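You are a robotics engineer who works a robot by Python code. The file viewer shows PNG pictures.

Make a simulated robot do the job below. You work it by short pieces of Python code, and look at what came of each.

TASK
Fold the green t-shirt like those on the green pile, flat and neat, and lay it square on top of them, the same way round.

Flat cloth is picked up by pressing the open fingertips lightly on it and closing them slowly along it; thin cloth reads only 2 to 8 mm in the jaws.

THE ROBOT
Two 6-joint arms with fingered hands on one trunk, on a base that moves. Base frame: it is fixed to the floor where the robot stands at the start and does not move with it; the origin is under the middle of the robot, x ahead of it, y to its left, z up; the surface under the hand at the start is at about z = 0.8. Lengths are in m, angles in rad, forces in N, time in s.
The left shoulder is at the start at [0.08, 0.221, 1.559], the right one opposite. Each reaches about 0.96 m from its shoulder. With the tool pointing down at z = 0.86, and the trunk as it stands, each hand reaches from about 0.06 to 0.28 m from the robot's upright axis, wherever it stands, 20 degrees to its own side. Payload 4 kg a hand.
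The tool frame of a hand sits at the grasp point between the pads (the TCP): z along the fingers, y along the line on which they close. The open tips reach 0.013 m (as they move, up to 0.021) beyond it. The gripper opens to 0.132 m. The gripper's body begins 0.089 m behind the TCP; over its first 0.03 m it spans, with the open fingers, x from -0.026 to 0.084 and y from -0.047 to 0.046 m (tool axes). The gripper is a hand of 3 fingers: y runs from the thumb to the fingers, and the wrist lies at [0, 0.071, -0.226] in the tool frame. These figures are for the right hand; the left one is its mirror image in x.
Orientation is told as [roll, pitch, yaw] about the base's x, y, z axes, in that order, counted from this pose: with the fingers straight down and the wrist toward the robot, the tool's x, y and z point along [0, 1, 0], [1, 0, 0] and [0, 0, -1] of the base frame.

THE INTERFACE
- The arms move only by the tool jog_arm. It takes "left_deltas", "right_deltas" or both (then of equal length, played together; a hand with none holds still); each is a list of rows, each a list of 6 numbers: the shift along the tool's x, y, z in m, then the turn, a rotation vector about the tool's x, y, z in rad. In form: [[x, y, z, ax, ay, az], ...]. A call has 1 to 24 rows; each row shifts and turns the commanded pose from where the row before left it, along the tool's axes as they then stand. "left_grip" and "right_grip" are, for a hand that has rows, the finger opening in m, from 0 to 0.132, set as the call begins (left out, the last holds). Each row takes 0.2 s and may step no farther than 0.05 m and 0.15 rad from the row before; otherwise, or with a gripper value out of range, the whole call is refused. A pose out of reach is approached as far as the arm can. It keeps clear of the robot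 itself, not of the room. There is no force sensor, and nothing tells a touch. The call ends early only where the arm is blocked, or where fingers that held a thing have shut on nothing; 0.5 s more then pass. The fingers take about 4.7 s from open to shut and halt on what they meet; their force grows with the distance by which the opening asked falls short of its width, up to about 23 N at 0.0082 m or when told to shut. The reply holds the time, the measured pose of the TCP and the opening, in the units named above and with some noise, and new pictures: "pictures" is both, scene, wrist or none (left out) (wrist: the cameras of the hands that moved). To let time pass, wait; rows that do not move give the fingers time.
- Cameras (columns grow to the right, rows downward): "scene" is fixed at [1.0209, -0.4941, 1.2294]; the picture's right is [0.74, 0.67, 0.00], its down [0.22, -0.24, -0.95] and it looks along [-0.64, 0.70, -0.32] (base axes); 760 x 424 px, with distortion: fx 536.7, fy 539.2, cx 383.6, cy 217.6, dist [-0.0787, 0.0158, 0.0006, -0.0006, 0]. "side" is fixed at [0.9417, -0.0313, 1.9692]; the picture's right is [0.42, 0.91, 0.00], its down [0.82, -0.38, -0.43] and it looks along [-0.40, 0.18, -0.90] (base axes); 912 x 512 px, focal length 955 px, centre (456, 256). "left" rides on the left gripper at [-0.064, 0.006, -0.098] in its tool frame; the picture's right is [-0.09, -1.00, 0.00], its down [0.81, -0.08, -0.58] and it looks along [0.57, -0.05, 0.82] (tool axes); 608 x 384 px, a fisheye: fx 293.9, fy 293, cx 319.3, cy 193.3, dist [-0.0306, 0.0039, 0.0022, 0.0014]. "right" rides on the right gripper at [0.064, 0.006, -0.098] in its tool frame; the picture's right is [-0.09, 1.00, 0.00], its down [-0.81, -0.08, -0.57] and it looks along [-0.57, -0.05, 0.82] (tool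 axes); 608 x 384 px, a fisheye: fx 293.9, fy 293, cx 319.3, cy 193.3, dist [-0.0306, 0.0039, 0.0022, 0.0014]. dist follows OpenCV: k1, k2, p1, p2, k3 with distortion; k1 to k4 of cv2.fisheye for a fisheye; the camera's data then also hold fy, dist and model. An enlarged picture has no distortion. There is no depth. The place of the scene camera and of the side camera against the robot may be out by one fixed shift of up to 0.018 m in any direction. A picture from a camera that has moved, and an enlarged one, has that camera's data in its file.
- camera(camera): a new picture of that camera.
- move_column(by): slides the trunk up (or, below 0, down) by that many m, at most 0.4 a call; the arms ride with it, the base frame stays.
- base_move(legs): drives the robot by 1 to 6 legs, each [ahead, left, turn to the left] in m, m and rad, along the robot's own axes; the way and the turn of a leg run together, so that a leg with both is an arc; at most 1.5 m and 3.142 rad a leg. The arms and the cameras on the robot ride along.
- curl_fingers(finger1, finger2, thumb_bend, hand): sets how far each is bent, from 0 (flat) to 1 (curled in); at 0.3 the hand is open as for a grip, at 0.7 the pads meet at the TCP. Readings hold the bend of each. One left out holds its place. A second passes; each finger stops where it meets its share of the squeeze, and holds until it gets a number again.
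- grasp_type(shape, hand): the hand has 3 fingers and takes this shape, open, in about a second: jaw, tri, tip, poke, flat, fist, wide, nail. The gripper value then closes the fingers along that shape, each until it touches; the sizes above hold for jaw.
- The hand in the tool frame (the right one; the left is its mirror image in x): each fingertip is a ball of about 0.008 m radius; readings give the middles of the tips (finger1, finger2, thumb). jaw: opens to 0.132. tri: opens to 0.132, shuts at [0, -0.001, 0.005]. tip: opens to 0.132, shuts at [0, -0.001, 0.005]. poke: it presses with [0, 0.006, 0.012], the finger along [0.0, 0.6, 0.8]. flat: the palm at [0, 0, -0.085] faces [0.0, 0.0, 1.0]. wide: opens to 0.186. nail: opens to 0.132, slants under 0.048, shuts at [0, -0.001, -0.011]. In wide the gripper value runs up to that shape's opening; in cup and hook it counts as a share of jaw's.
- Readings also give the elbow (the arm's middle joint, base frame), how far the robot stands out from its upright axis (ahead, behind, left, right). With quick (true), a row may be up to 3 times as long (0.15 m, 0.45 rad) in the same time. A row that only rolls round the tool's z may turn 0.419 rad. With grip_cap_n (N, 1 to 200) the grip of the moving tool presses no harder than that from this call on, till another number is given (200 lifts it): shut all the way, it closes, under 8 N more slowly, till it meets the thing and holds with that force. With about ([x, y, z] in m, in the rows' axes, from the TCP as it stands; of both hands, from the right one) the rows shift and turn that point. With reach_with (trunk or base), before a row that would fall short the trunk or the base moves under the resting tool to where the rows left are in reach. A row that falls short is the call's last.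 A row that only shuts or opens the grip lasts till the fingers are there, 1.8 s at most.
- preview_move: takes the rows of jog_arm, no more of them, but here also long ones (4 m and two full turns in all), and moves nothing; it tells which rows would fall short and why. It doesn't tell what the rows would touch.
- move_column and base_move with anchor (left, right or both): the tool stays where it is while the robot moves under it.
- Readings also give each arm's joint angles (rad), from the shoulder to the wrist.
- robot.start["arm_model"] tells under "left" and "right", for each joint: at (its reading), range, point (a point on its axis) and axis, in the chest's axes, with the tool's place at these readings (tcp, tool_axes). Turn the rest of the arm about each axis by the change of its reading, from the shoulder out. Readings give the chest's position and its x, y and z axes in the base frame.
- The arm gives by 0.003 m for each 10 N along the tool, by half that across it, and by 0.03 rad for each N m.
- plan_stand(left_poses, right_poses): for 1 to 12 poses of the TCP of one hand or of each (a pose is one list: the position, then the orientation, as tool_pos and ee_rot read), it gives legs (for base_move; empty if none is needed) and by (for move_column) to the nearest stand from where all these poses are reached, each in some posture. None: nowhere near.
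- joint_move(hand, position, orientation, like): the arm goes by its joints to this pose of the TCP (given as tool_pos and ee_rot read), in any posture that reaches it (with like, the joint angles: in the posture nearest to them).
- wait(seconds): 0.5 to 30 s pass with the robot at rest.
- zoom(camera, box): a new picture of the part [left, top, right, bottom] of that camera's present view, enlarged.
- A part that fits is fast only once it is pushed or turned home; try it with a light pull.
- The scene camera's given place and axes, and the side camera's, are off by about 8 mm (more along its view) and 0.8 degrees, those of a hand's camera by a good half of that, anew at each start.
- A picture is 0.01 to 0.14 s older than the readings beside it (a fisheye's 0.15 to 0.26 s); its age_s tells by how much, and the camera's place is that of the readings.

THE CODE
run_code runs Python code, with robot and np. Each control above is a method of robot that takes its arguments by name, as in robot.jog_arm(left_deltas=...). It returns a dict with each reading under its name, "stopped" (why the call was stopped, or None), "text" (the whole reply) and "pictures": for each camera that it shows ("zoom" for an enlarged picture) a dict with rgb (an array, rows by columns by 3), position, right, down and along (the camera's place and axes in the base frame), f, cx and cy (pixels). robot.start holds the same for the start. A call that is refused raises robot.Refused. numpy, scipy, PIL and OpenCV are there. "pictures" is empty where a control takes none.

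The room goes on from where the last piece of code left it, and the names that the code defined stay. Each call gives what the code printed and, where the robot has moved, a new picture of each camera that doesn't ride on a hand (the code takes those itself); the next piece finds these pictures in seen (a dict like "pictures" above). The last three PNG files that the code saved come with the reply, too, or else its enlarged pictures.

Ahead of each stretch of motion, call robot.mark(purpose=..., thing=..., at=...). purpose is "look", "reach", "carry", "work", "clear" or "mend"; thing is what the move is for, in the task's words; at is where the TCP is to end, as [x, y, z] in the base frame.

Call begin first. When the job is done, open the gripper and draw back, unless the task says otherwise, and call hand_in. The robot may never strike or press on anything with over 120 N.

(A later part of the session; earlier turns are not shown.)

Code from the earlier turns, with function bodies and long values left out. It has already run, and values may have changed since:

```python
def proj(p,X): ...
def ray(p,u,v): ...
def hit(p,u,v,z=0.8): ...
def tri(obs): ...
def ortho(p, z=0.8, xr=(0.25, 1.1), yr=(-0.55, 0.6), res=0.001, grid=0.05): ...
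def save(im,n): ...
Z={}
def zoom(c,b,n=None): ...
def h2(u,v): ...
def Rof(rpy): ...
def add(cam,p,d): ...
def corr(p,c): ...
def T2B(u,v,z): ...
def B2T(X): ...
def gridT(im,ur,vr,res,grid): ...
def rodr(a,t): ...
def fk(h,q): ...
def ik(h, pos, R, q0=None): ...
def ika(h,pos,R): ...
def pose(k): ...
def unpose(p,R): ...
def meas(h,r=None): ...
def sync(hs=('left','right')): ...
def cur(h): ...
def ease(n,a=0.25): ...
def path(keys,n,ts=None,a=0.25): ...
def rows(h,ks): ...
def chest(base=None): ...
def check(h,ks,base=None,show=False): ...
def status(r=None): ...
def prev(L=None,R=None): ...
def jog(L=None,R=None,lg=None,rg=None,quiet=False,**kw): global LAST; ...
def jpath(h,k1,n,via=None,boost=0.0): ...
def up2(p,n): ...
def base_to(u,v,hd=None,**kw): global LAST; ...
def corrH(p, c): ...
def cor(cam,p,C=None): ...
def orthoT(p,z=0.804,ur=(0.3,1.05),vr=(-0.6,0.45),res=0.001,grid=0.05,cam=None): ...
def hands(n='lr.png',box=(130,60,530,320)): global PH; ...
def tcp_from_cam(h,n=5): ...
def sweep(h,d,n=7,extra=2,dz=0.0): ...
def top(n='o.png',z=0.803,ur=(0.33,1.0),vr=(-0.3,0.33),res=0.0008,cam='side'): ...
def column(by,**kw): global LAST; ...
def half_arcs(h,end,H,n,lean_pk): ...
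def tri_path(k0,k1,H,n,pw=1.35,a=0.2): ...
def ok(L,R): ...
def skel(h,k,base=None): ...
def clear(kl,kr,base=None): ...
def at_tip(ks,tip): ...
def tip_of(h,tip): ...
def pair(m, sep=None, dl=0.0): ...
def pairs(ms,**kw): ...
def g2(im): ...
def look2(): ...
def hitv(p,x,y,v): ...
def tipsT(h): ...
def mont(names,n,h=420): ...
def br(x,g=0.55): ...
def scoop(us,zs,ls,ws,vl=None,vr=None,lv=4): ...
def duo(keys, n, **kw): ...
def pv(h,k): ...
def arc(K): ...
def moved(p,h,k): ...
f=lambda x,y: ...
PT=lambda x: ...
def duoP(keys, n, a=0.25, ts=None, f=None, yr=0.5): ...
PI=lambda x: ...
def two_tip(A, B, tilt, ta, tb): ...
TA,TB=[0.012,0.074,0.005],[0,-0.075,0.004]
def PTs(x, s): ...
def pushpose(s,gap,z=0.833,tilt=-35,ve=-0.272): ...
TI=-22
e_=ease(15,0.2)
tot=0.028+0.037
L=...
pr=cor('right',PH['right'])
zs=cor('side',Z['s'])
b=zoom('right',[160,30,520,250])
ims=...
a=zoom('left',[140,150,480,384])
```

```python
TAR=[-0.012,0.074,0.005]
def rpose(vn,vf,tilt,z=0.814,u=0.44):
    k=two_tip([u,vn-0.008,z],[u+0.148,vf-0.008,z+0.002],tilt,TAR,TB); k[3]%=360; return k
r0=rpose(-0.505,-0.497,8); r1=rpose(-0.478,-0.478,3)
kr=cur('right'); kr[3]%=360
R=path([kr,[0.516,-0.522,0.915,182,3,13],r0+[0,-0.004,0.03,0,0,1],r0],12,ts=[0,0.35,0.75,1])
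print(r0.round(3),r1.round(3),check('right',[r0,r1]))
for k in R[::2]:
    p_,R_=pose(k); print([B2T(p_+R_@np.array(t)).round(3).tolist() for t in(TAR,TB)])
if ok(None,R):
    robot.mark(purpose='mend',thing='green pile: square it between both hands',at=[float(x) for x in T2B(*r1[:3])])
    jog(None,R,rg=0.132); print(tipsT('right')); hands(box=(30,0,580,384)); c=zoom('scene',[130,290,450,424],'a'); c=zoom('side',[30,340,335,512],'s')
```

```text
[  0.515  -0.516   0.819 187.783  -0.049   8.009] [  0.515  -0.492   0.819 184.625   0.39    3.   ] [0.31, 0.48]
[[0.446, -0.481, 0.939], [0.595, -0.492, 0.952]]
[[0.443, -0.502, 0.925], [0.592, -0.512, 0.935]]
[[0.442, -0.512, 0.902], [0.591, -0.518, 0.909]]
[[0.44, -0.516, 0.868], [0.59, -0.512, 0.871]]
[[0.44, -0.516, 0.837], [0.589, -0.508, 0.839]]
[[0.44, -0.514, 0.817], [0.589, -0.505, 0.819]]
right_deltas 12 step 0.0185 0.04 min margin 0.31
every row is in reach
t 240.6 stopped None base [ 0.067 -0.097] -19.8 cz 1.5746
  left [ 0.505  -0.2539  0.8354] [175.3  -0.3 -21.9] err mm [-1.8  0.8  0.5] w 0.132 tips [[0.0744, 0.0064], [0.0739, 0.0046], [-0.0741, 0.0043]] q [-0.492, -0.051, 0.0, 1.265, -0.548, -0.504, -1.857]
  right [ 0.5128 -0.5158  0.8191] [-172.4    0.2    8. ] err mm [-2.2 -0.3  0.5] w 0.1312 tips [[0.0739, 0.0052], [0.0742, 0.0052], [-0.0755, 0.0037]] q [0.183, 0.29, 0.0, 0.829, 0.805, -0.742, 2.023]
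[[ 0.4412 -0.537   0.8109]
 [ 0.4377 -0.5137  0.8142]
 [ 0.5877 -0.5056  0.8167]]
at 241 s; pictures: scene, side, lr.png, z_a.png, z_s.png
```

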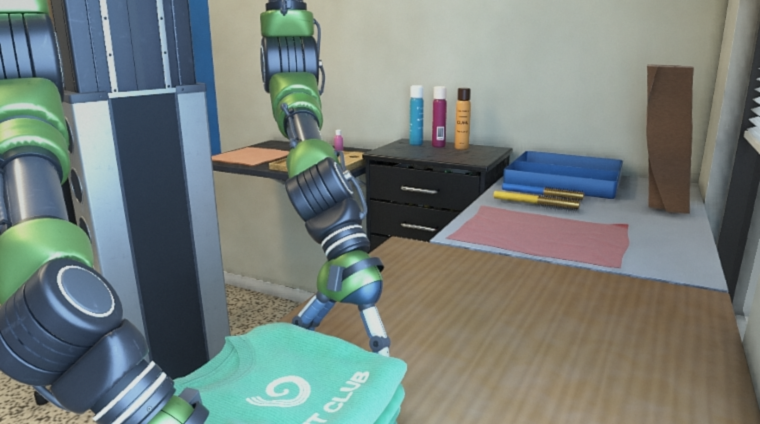

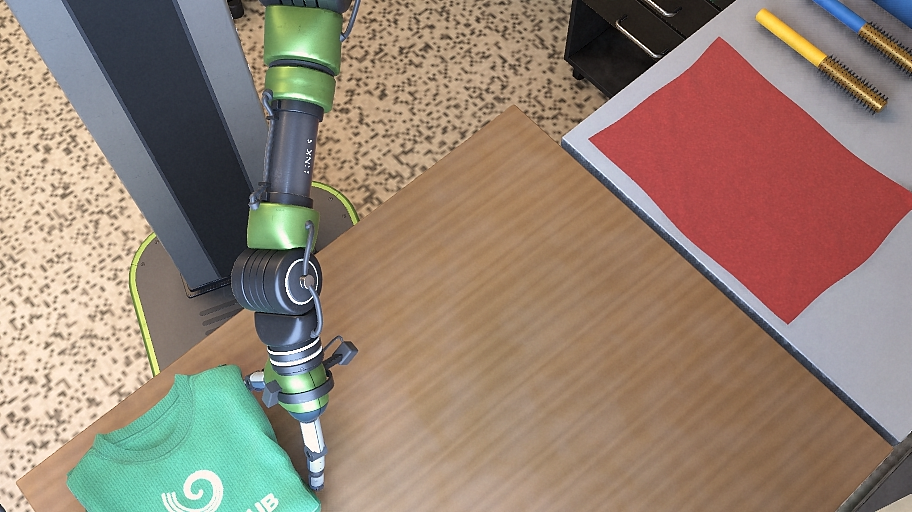

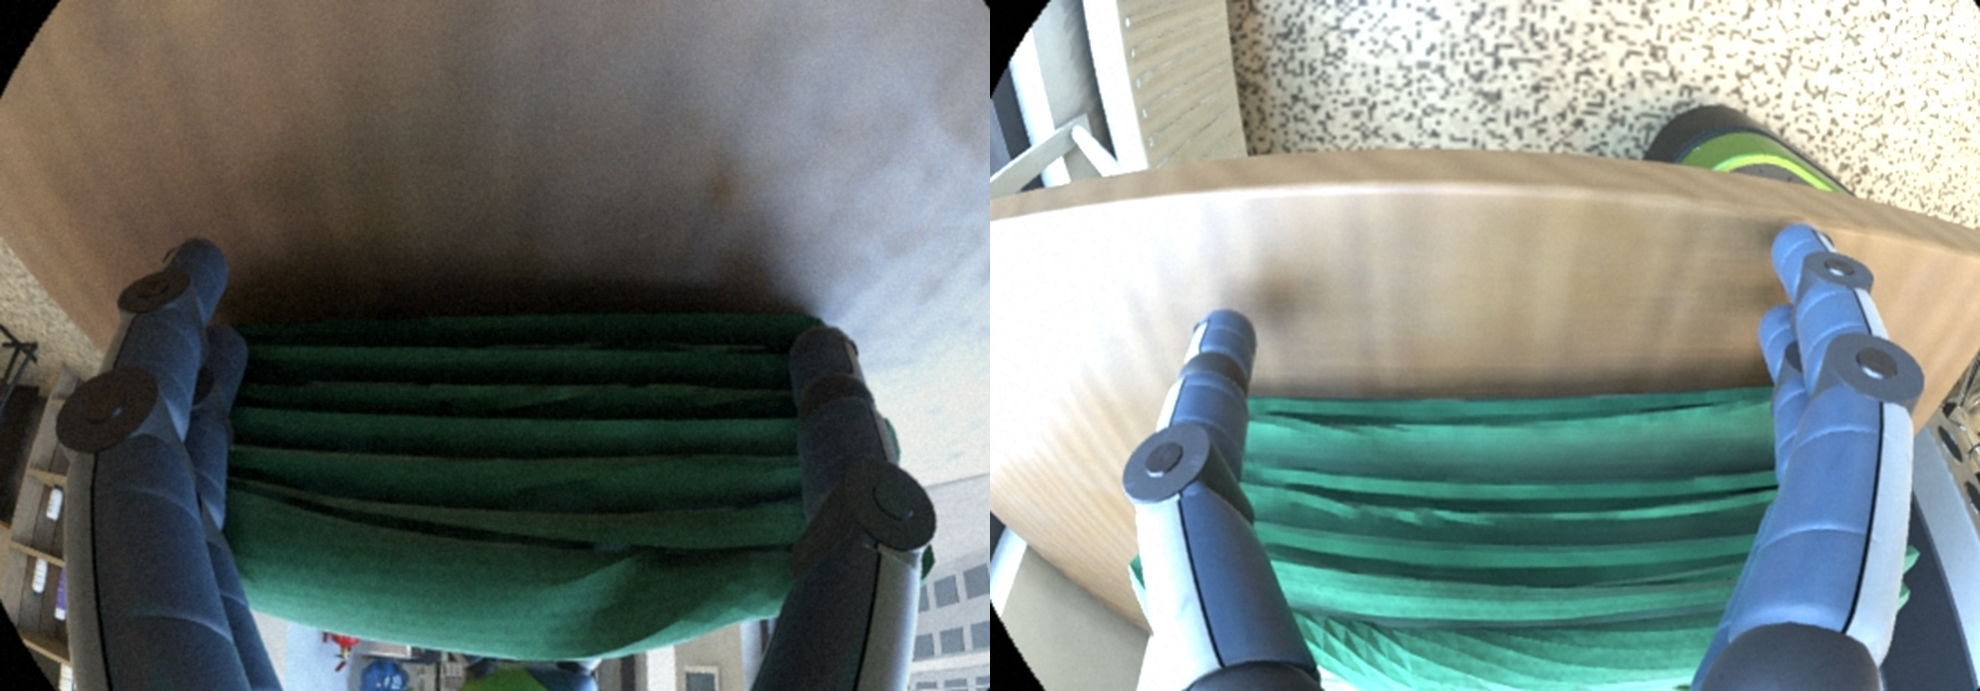

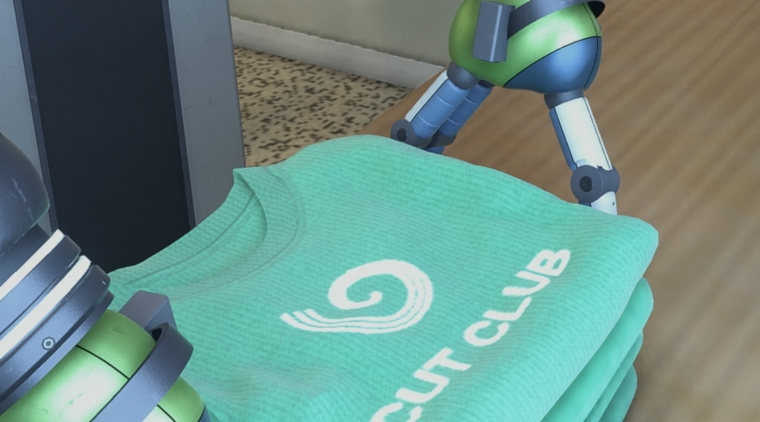

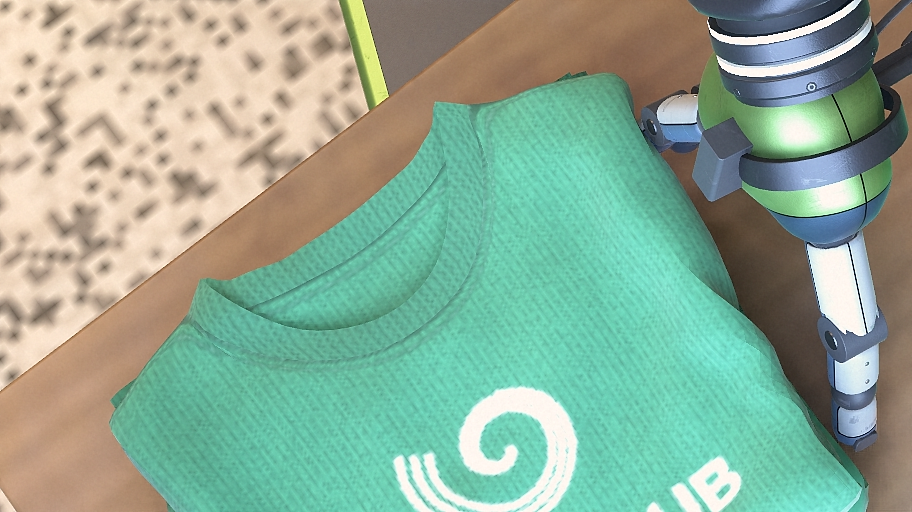

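```python
def lpose(vn,vf,tilt,z=0.833,u=0.432):
    k=two_tip([u,vn+0.008,z],[u+0.148,vf+0.008,z],tilt,TA,TB); k[3]=k[3]%360-360; return k
e_=ease(11,0.25)
L=np.array([lpose(-0.270-0.005*x,-0.270-0.001*x,-22+20*x,u=0.432+0.003*x) for x in e_])
R=np.array([rpose(-0.505+0.026*min(1,x*1.25),-0.497+0.025*min(1,x*1.25),8-5*x) for x in e_])
print(clear(L[-1],R[-1]))
if ok(L,R):
    jog(L,R); print(tipsT('left'),tipsT('right')); hands(box=(30,0,580,384)); c=zoom('scene',[130,290,450,424],'a'); c=zoom('side',[30,340,335,512],'s')
```

```text
(0.135, 2, 1)
left_deltas 11 step 0.0006 0.039 min margin 0.76
right_deltas 11 step 0.0036 0.01 min margin 0.32
every row is in reach
t 243.3 stopped None base [ 0.067 -0.097] -19.8 cz 1.5746
  left [ 0.5076 -0.2584  0.8382] [176.6  -0.3  -2.5] err mm [-2.   0.4  0.9] w 0.132 tips [[0.0744, 0.0064], [0.0739, 0.0046], [-0.0741, 0.0043]] q [-0.623, 0.106, 0.0, 1.152, -0.681, -0.883, -1.873]
  right [ 0.5123 -0.4909  0.8202] [-172.6   -0.1    3.1] err mm [-2.6 -1.2  1. ] w 0.131 tips [[0.0739, 0.0052], [0.0742, 0.0052], [-0.0755, 0.0037]] q [0.089, 0.208, 0.0, 0.96, 0.658, -0.672, 2.173]
[[ 0.4338 -0.2434  0.8317]
 [ 0.4331 -0.2669  0.8343]
 [ 0.5816 -0.2622  0.8336]] [[ 0.4406 -0.5121  0.8136]
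 [ 0.4372 -0.4886  0.8148]
 [ 0.5872 -0.4815  0.8173]]
at 243 s; pictures: scene, side, lr.png, z_a.png, z_s.png
```

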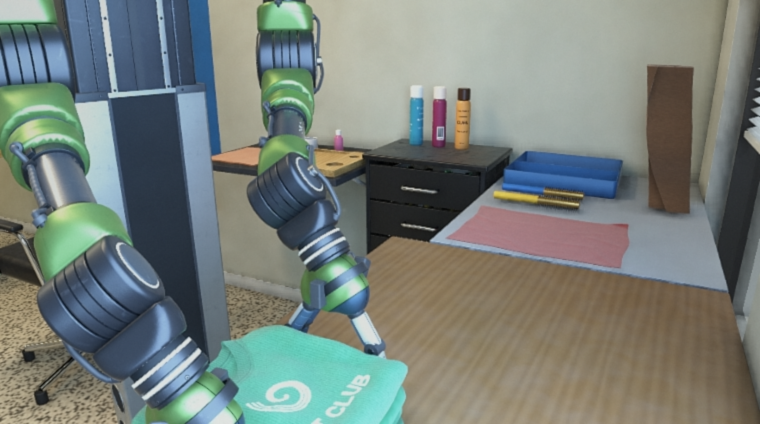

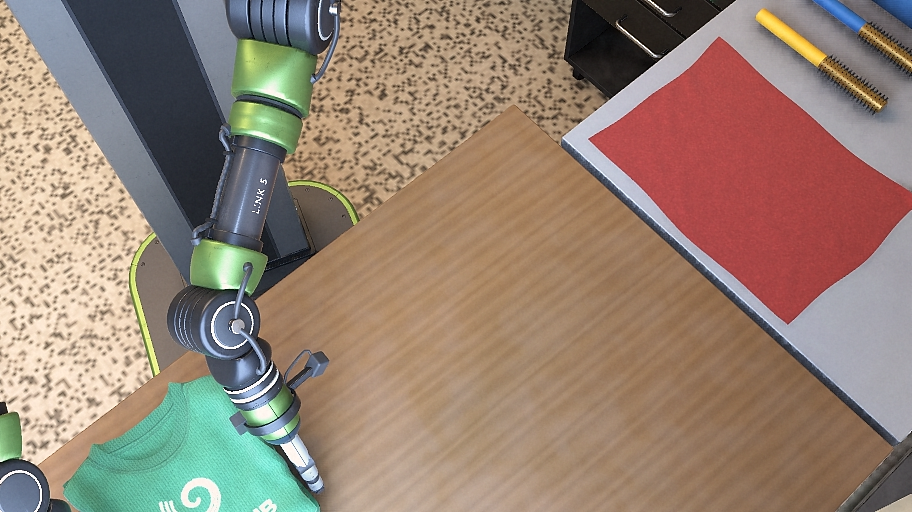

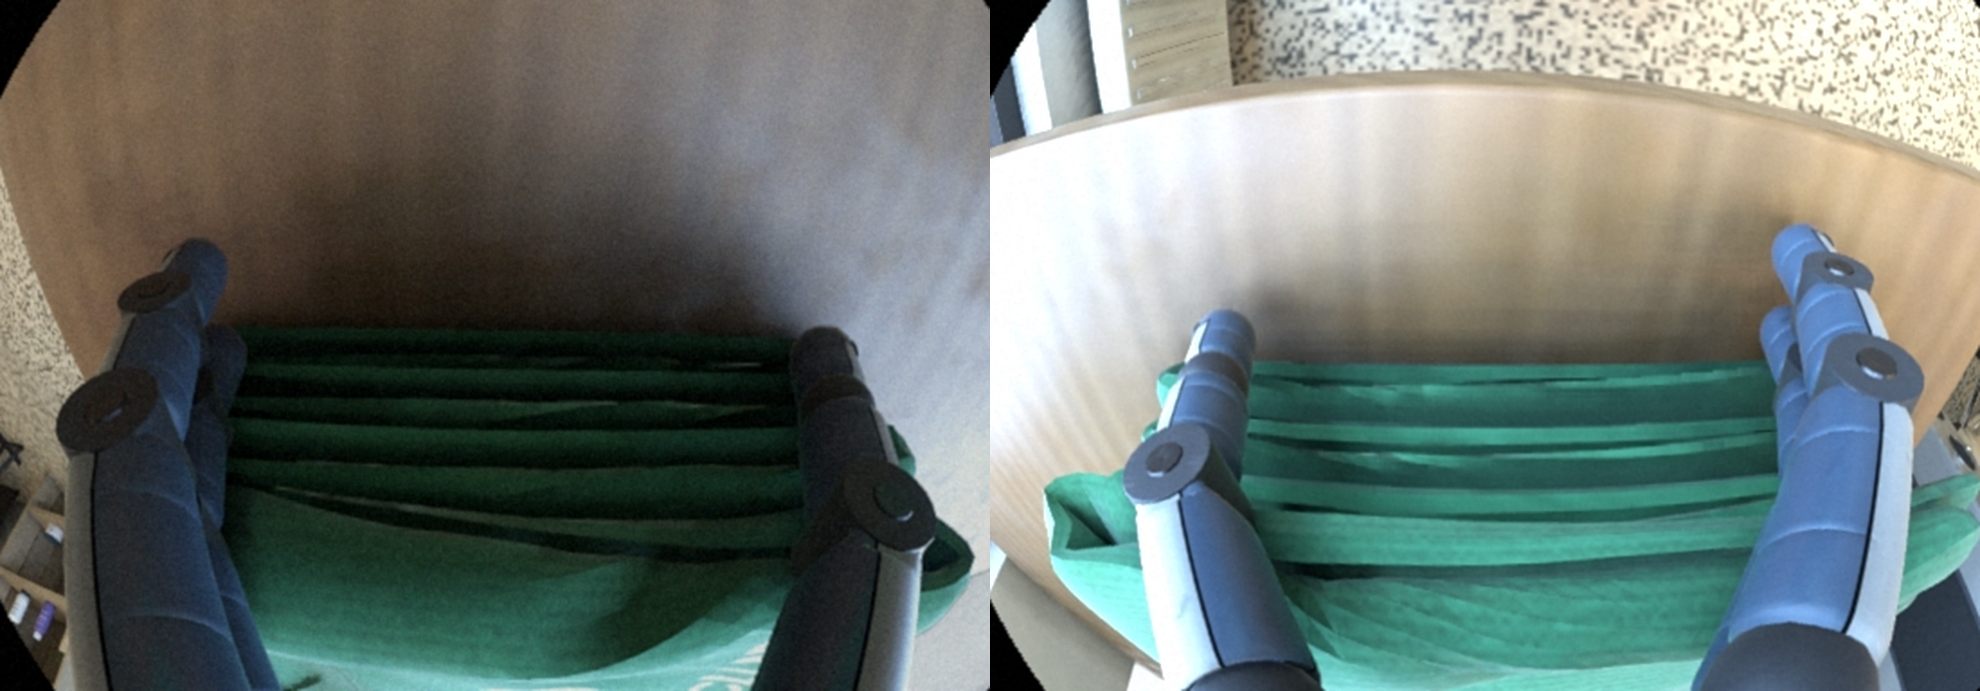

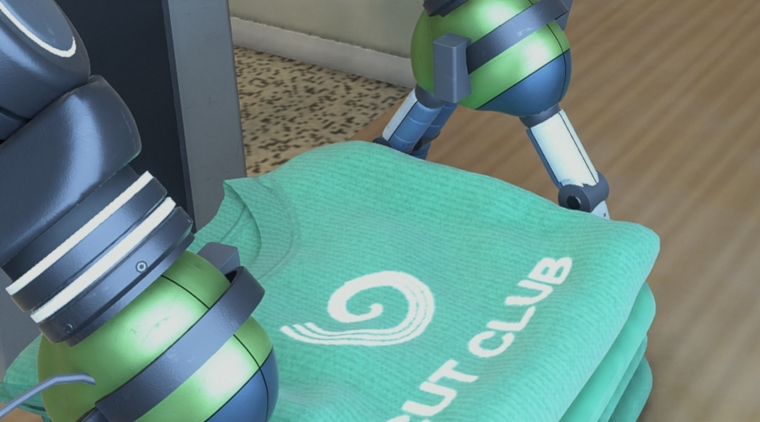

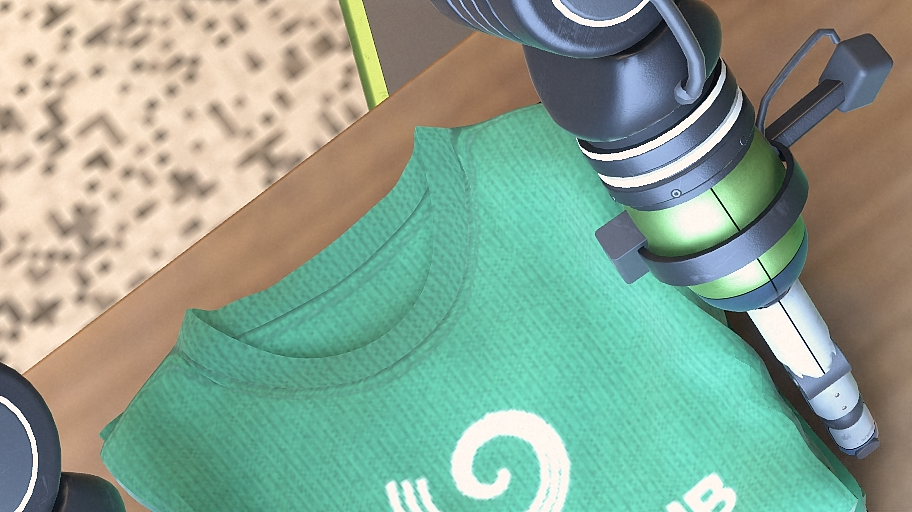

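```python
kl=cur('left'); kr=cur('right'); kl[3]=kl[3]%360-360; kr[3]%=360
L=path([kl,kl+[0,0.022,0.004,0,0,-2],[0.505,-0.215,0.885,-182,0,-9],[0.50,-0.215,0.945,-180,0,-12]],9,ts=[0,0.3,0.65,1])
R=path([kr,kr+[0,-0.02,0.005,0,0,2],[0.51,-0.525,0.88,183,1,9],[0.505,-0.525,0.945,181,2,12]],9,ts=[0,0.3,0.65,1])
if ok(L,R):
    robot.mark(purpose='clear',thing='green pile with the folded green t-shirt',at=[float(x) for x in T2B(*L[-1,:3])])
    jog(L,R); hands(box=(30,0,580,384)); c=zoom('scene',[130,290,450,424],'a'); c=zoom('side',[30,340,335,512],'s')
```

```text
left_deltas 9 step 0.0223 0.039 min margin 0.78
right_deltas 9 step 0.0269 0.048 min margin 0.43
every row is in reach
t 246.5 stopped None base [ 0.067 -0.097] -19.8 cz 1.5746
  left [ 0.4982 -0.2143  0.9449] [-180.     0.1  -11.9] err mm [-1.8  0.7 -0.1] w 0.132 tips [[0.0744, 0.0064], [0.0751, 0.0051], [-0.0741, 0.0043]] q [-0.518, -0.152, 0.0, 1.74, -0.473, -1.018, -2.066]
  right [ 0.5037 -0.5256  0.945 ] [-179.     1.8   11.8] err mm [-1.3 -0.6  0. ] w 0.1312 tips [[0.0739, 0.0052], [0.0742, 0.0052], [-0.0755, 0.0037]] q [0.236, 0.136, 0.0, 1.417, 0.614, -1.073, 2.447]
at 247 s; pictures: scene, side, lr.png, z_a.png, z_s.png
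```

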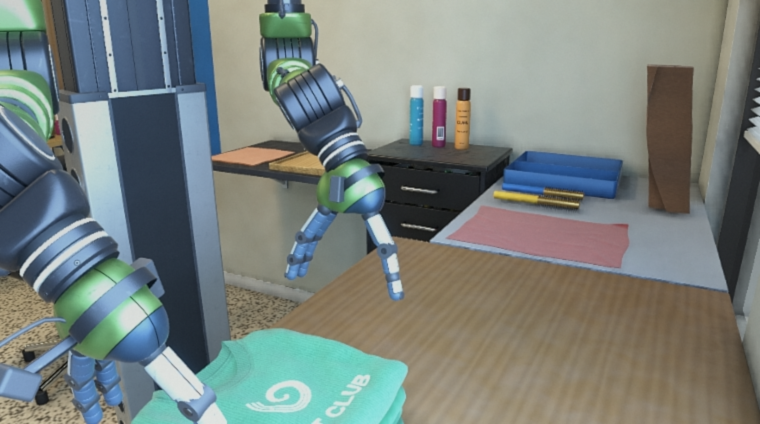

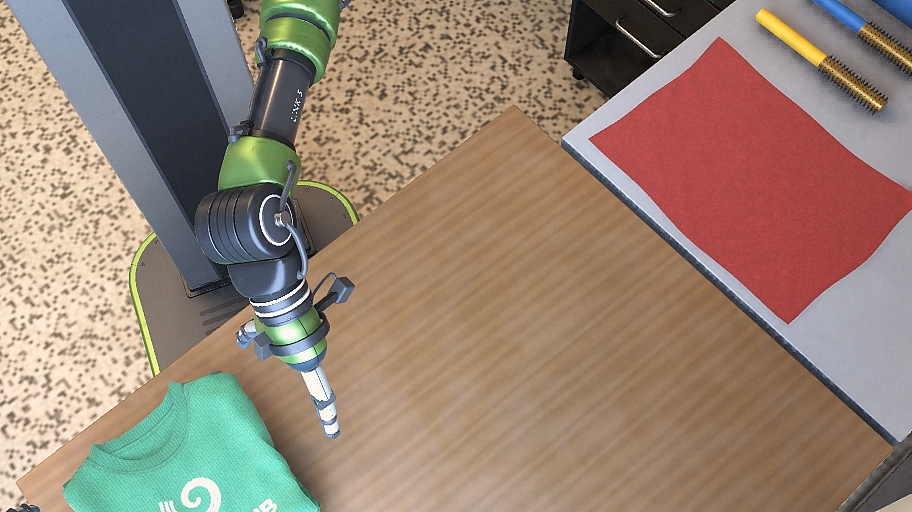

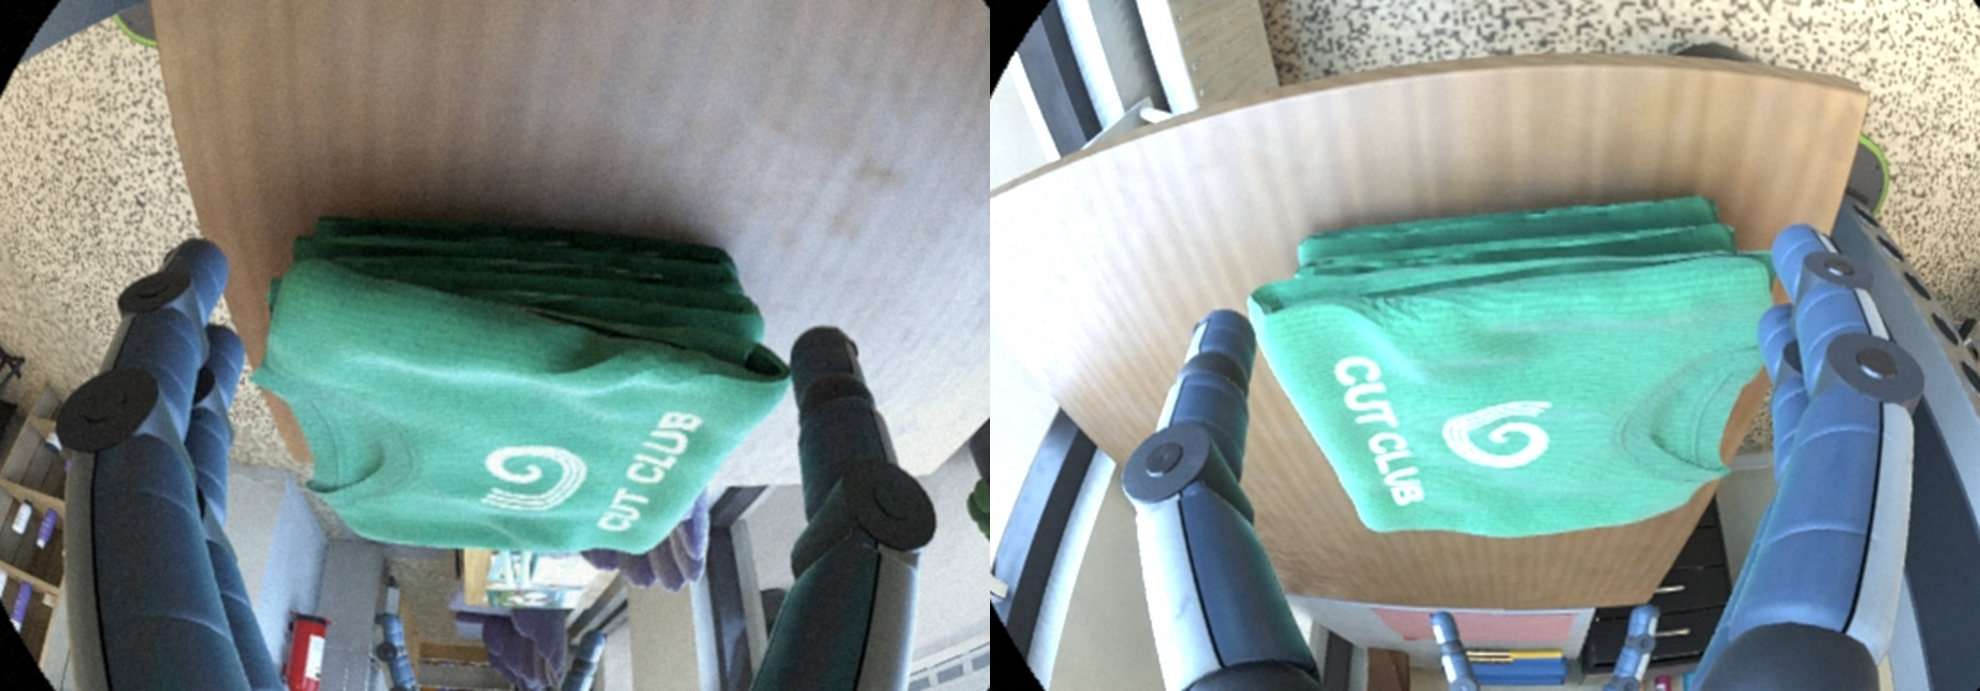

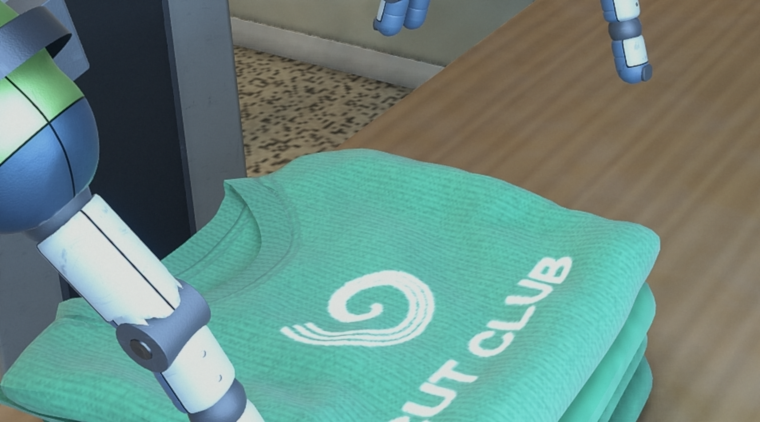

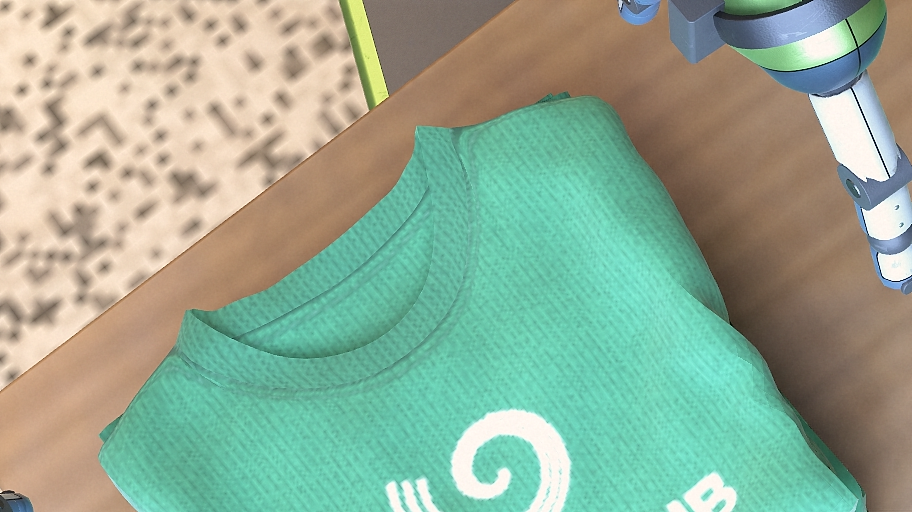

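```python
pr=cor('right',PH['right']); pl=cor('left',PH['left']); zs=cor('side',Z['s']); za=cor('scene',Z['a'])
for nm,xy,z in [('shL',(603,99),0.875),('edgeL1',(665,185),0.872),('edgeL2',(728,315),0.87),('edgeL3',(765,365),0.885),('foldL',(866,497),0.875),('hemL',(568,93),0.866),('tipL',(416,126),0.88),('tipR',(188,309),0.878),('shR',(100,455),0.88),('hemR',(100,433),0.867),('edgeR',(133,505),0.878)]:
    print(nm,B2T(hit(zs,*xy,z)).round(3))
for nm,p1_,z in [('bot far',(1300,240),0.812),('bot near',(1708,197),0.812),('mid near',(1732,227),0.832)]:
    print(nm,B2T(hit(pr,*f(p1_[0]-990,p1_[1]),z)).round(3))
for nm,l_,r_ in [('spiral',(535,461),(1500-990,434)),('foldL',(790,374),(1372-990,528)),('foldR',(640,553),(1250-990,298)),('B',(690,420),(1410-990,497)),('C',(612,523),(1350-990,370))]:
    X,e=tri([(pl,*f(*l_)),(pr,*f(*r_))]); print(nm,B2T(X).round(3),e)
# ridge height along the left edge from the right camera's and the scene camera's skylines
print('skyline R cam',[hitv(pr,*f(x-990,y),-0.285).round(3).tolist() for x,y in[(1400,531),(1450,531),(1500,536),(1550,534),(1600,528),(1650,518)]])
print('skyline scene',[hitv(za,x,y,-0.285).round(3).tolist() for x,y in[(330,151),(380,150),(440,165),(500,180),(560,205),(620,221)]])
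print('skyline L cam',[hitv(pl,*f(x,y),-0.46).round(3).tolist() for x,y in[(370,540),(420,547),(480,548),(550,551),(610,552)]])
ims=[orthoT(PH[c],cam=c,z=0.882,ur=(0.33,0.68),vr=(-0.53,-0.21),res=0.0005) for c in('left','right')]
ims.append(orthoT(robot.camera(camera='side')['pictures']['side'],cam='side',z=0.88,ur=(0.33,0.68),vr=(-0.53,-0.21),res=0.0005))
save(np.hstack(ims),'o.png')
a=zoom('left',[160,100,490,330]); b=zoom('right',[150,85,480,320]); save(np.hstack([br(a['rgb'],0.6)[::-1,::-1],g2(b['rgb'])[::-1,::-1]]),'a.png')
```

```text
shL [ 0.418 -0.258  0.875]
edgeL1 [ 0.463 -0.261  0.872]
edgeL2 [ 0.523 -0.274  0.87 ]
edgeL3 [ 0.553 -0.276  0.885]
foldL [ 0.617 -0.277  0.875]
hemL [ 0.402 -0.267  0.866]
tipL [ 0.378 -0.322  0.88 ]
tipR [ 0.38  -0.433  0.878]
shR [ 0.408 -0.489  0.88 ]
hemR [ 0.395 -0.487  0.867]
edgeR [ 0.432 -0.49   0.878]
bot far [ 0.622 -0.465  0.812]
bot near [ 0.411 -0.479  0.812]
mid near [ 0.404 -0.474  0.832]
spiral [ 0.52  -0.376  0.875] [array([-0.2, -0.1]), array([-0.3,  0. ])]
foldL [ 0.618 -0.278  0.89 ] [array([0.4, 0.3]), array([ 0.2, -0.2])]
foldR [ 0.611 -0.489  0.885] [array([0.7, 0.5]), array([ 1.3, -0.8])]
B [ 0.584 -0.317  0.885] [array([-2. , -1.1]), array([-1.5,  0.8])]
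C [ 0.58  -0.441  0.883] [array([1.9, 1. ]), array([ 2.8, -1.3])]
skyline R cam [[0.596, -0.285, 0.895], [0.561, -0.285, 0.894], [0.528, -0.285, 0.897], [0.495, -0.285, 0.896], [0.462, -0.285, 0.894], [0.428, -0.285, 0.889]]
skyline scene [[0.423, -0.285, 0.89], [0.457, -0.285, 0.899], [0.495, -0.285, 0.9], [0.532, -0.285, 0.901], [0.567, -0.285, 0.895], [0.6, -0.285, 0.896]]
skyline L cam [[0.422, -0.46, 0.896], [0.455, -0.46, 0.897], [0.494, -0.46, 0.895], [0.54, -0.46, 0.894], [0.58, -0.46, 0.895]]
at 247 s; pictures: o.png, a.png
```

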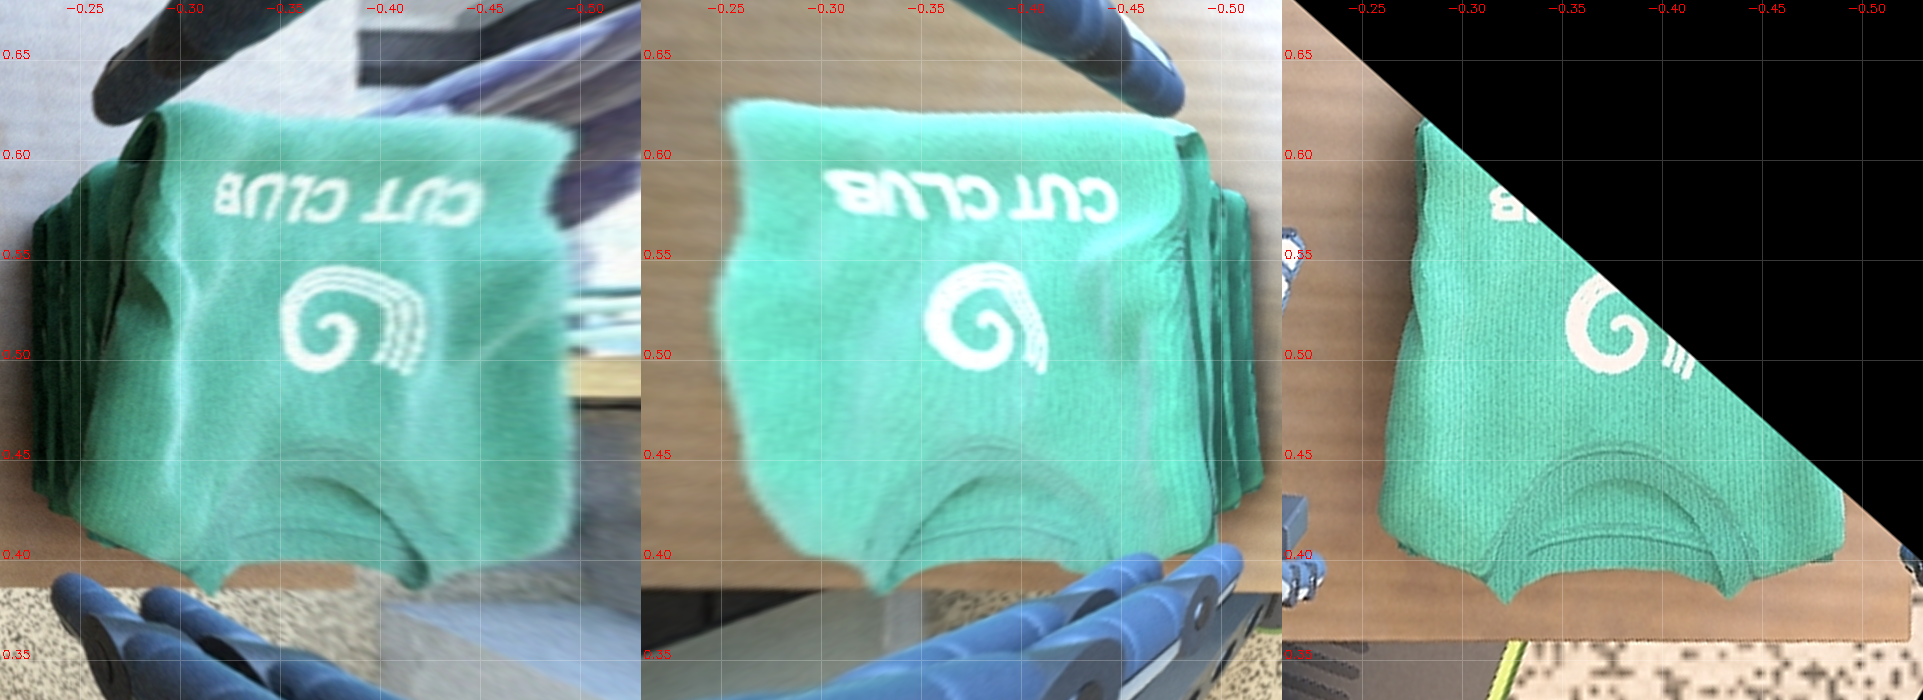

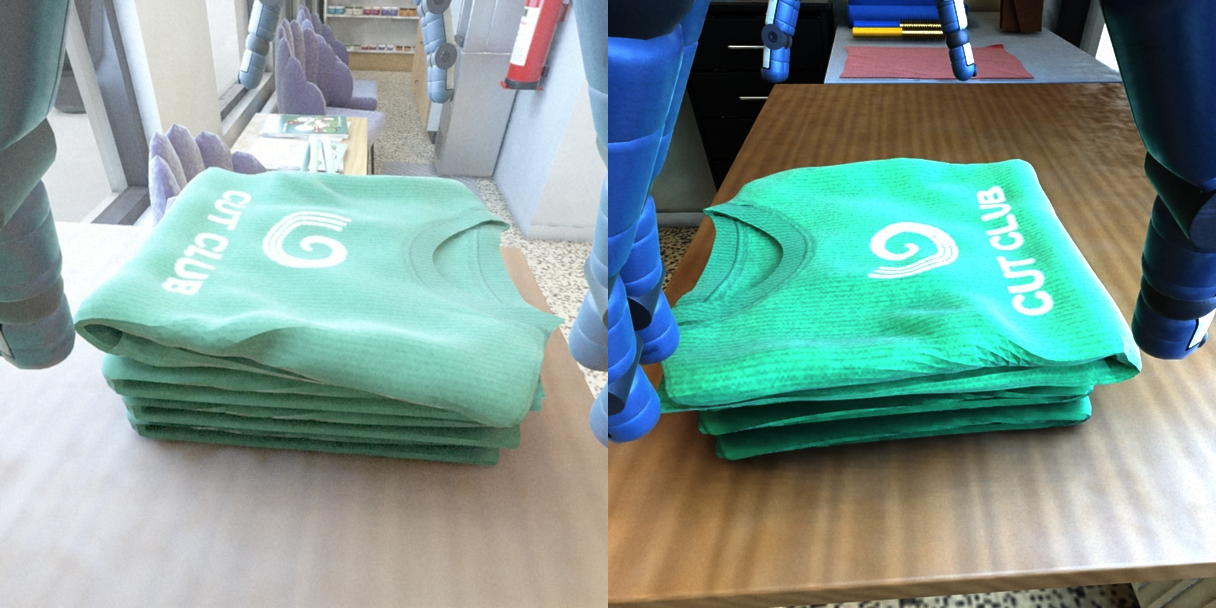

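```python
def tuck(h,vn,vf,tilt,z=0.876,u=0.432):
    s=1 if h=='left' else -1
    k=two_tip([u,vn+s*0.008,z],[u+0.067,vf+s*0.008,z+0.001],-s*tilt,[s*0.012,0.033,0.005],[0,-0.034,0.004])
    k[3]=k[3]%360-(360 if s>0 else 0); return k
TT=30
l0=tuck('left',-0.245,-0.250,TT); l1=tuck('left',-0.295,-0.292,TT); r0=tuck('right',-0.503,-0.502,TT); r1=tuck('right',-0.464,-0.467,TT)
check('left',[l0,l1],show=True); check('right',[r0,r1],show=True)
kl=cur('left'); kr=cur('right'); kl[3]=kl[3]%360-360; kr[3]%=360
L=path([kl,l0+[0.008,0.012,0.022,0,0,3],l0],15,ts=[0,0.7,1]); R=path([kr,r0+[0.008,-0.012,0.022,0,0,-3],r0],15,ts=[0,0.7,1])
print(ok(L,R))
```

```text
[   0.467   -0.232    0.877 -195.565   -2.579  -29.896] [-0.41 -0.24  0.    1.52 -0.07 -0.36 -2.39] 0.61
[   0.466   -0.278    0.877 -187.68     1.362  -29.969] [-0.58 -0.17  0.    1.46 -0.59 -0.47 -1.74] 0.99
[  0.467  -0.518   0.877 191.627  -0.61   29.991] [ 0.4   0.3   0.    0.89  0.99 -1.23  2.02] 0.41
[  0.466  -0.481   0.877 187.68    1.362  29.969] [ 0.34  0.19  0.    1.05  0.99 -1.16  2.13] 0.63
left_deltas 15 step 0.0071 0.056 min margin 0.54
right_deltas 15 step 0.0071 0.047 min margin 0.41
every row is in reach
True
at 247 s; pictures: scene, side
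```

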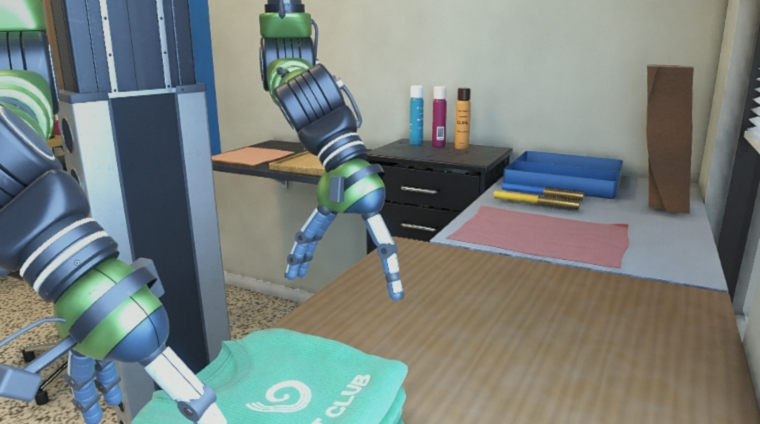

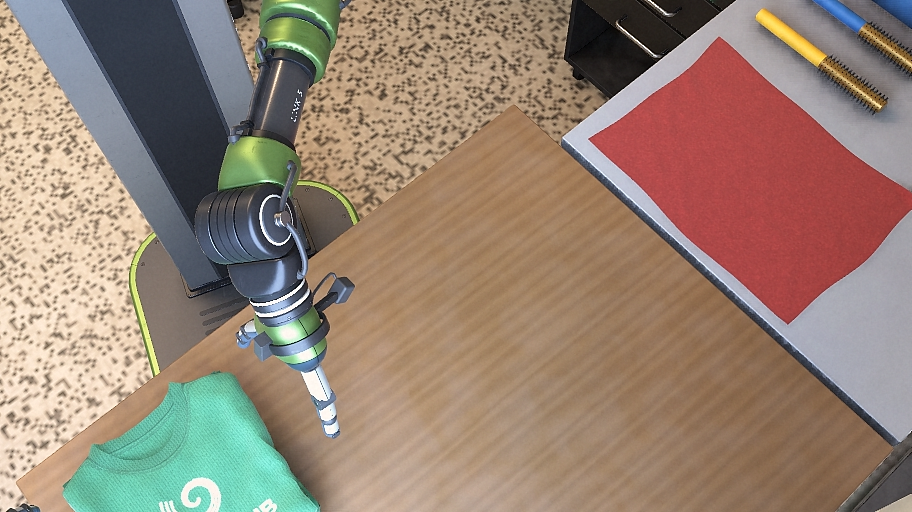

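```python
l0=l1+[0,0.049,0,0,0,0]; r0=r1+[0,-0.038,0,0,0,0]
L=path([kl,l0+[0.008,0.012,0.022,0,0,3],l0],15,ts=[0,0.7,1]); R=path([kr,r0+[0.008,-0.012,0.022,0,0,-3],r0],15,ts=[0,0.7,1])
if ok(L,R):
    robot.mark(purpose='work',thing='tuck in the sides of the folded green t-shirt',at=[float(x) for x in T2B(*l1[:3])])
    jog(L,R,lg=0.05,rg=0.05); print(tipsT('left'),tipsT('right')); hands(box=(30,0,580,384))
    a=zoom('left',[170,110,470,384]); b=zoom('right',[170,110,470,384]); save(np.hstack([br(a['rgb'],0.55)[::-1,::-1],g2(b['rgb'])[::-1,::-1]]),'a.png')
```

```text
left_deltas 15 step 0.0071 0.043 min margin 0.83
right_deltas 15 step 0.0071 0.041 min margin 0.46
every row is in reach
t 250.0 stopped None base [ 0.067 -0.097] -19.8 cz 1.5746
  left [ 0.4641 -0.2285  0.8775] [172.4   1.3 -30. ] err mm [-2.2  0.5  0.1] w 0.0497 tips [[0.0336, 0.0047], [0.0336, 0.0054], [-0.0338, 0.004]] q [-0.476, -0.267, 0.0, 1.543, -0.445, -0.401, -1.93]
  right [ 0.4653 -0.5196  0.8774] [-172.5    1.5   29.9] err mm [-1.  -0.6 -0. ] w 0.0511 tips [[0.033, 0.0052], [0.0325, 0.0045], [-0.0337, 0.0033]] q [0.407, 0.269, 0.0, 0.944, 0.991, -1.192, 2.059]
[[ 0.4327 -0.2166  0.8644]
 [ 0.4293 -0.2369  0.8753]
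 [ 0.4977 -0.2335  0.8766]] [[ 0.4345 -0.5312  0.864 ]
 [ 0.4315 -0.5111  0.8763]
 [ 0.4988 -0.5145  0.8773]]
at 250 s; pictures: scene, side, lr.png, a.png
```

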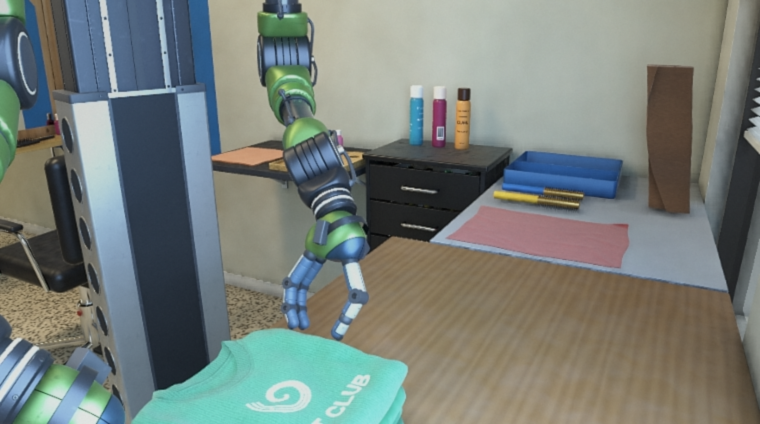

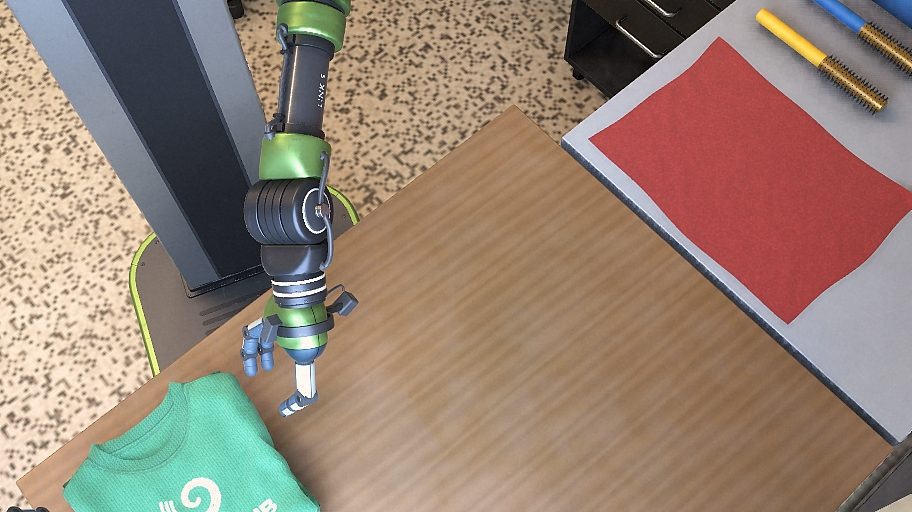

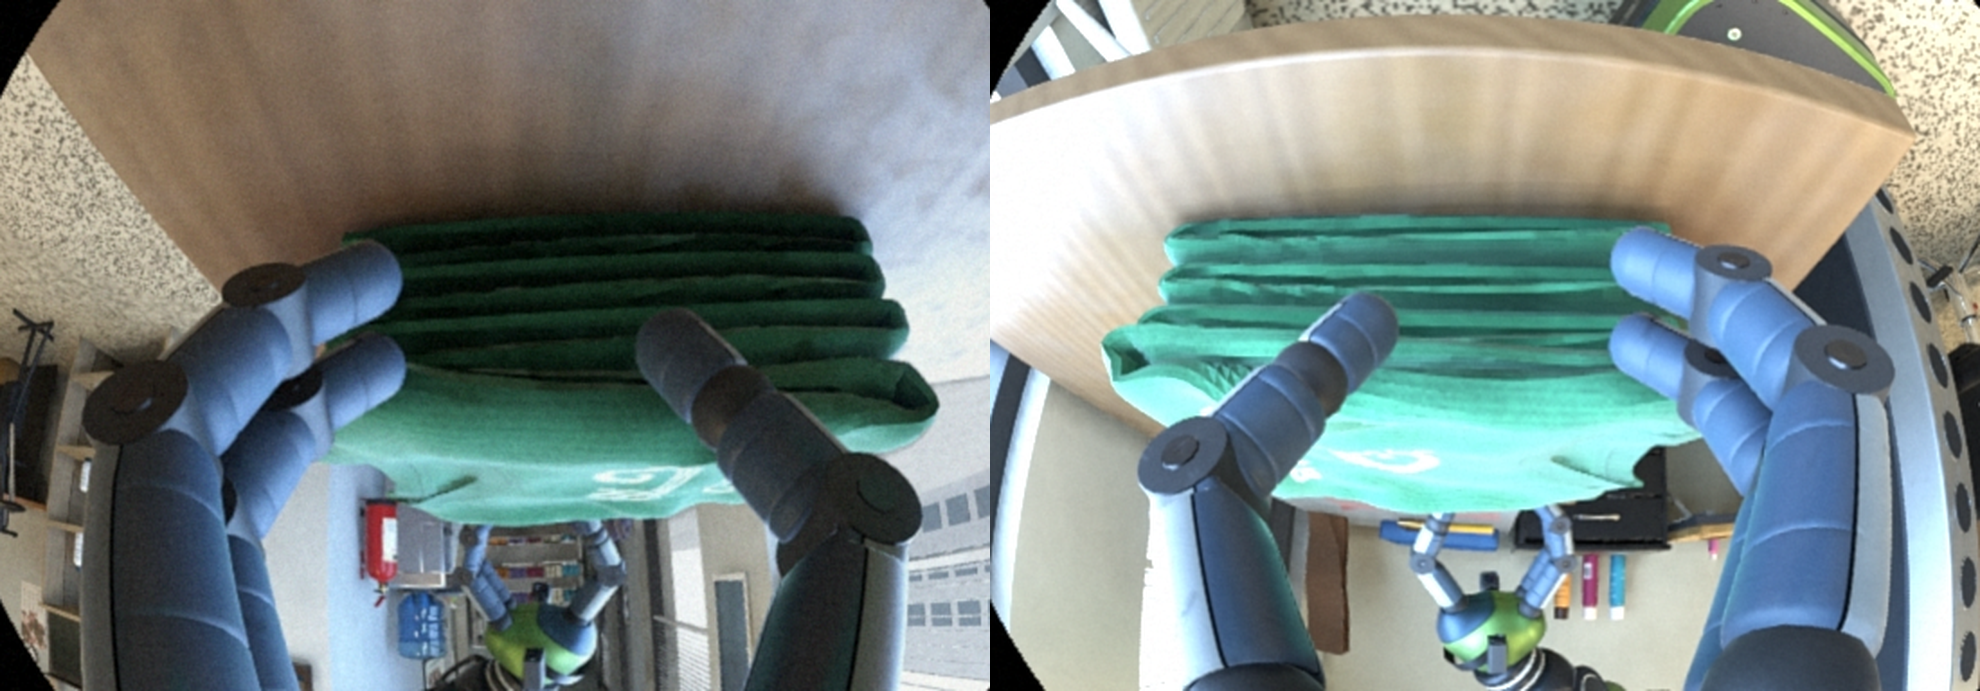

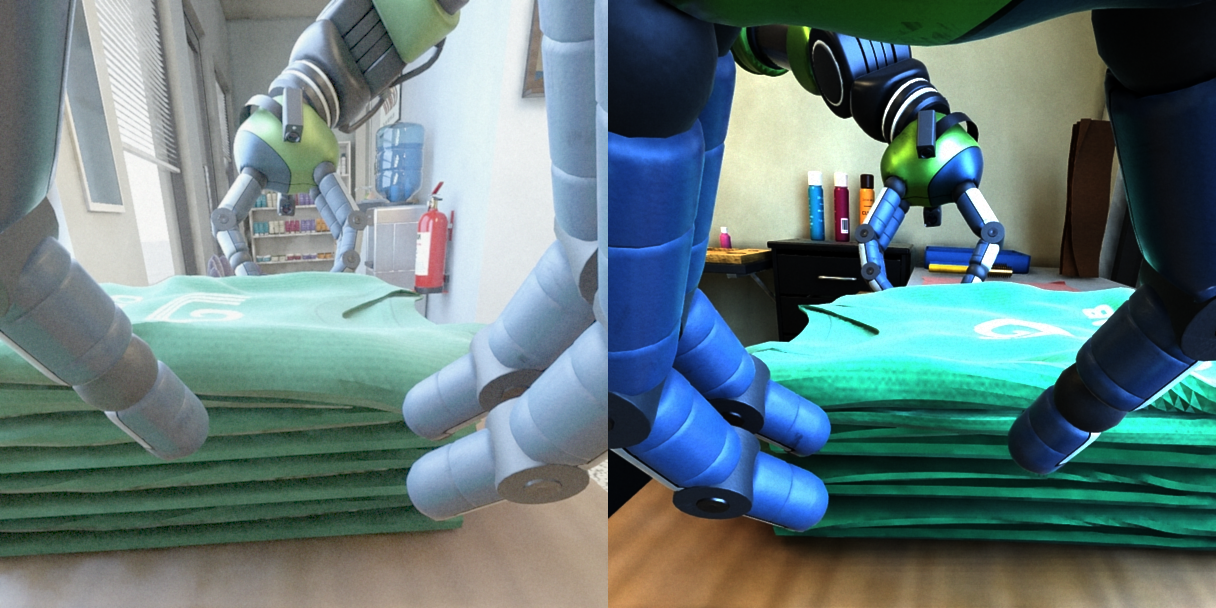

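```python
al=cor('left',a); ar=cor('right',b)
print('L bottom of top roll',[hitv(al,607-x,607-y,v).round(3).tolist() for x,y,v in[(398,412,-0.259),(300,400,-0.262),(200,394,-0.27)]])
print('L lower half edge',[hitv(al,607-x,607-y,v).round(3).tolist() for x,y,v in[(398,414,-0.267),(300,410,-0.27),(210,408,-0.273)]])
print('L ridge',[hitv(al,607-x,607-y,-0.287).round(3).tolist() for x,y in[(420,335),(300,325),(180,322)]])
print('R bottom of top roll',[hitv(ar,607-(x-608),607-y,v).round(3).tolist() for x,y,v in[(830,406,-0.489),(920,397,-0.487),(1020,405,-0.485)]])
print('R lower half edge',[hitv(ar,607-(x-608),607-y,v).round(3).tolist() for x,y,v in[(835,417,-0.487),(920,415,-0.486),(1010,425,-0.484)]])
```

```text
L bottom of top roll [[0.435, -0.259, 0.866], [0.467, -0.262, 0.871], [0.5, -0.27, 0.872]]
L lower half edge [[0.433, -0.267, 0.862], [0.467, -0.27, 0.864], [0.498, -0.273, 0.866]]
L ridge [[0.421, -0.287, 0.884], [0.465, -0.287, 0.89], [0.507, -0.287, 0.894]]
R bottom of top roll [[0.435, -0.489, 0.875], [0.466, -0.487, 0.879], [0.5, -0.485, 0.877]]
R lower half edge [[0.436, -0.487, 0.87], [0.466, -0.486, 0.872], [0.498, -0.484, 0.869]]
at 250 s; pictures: none, as the robot has not moved
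```

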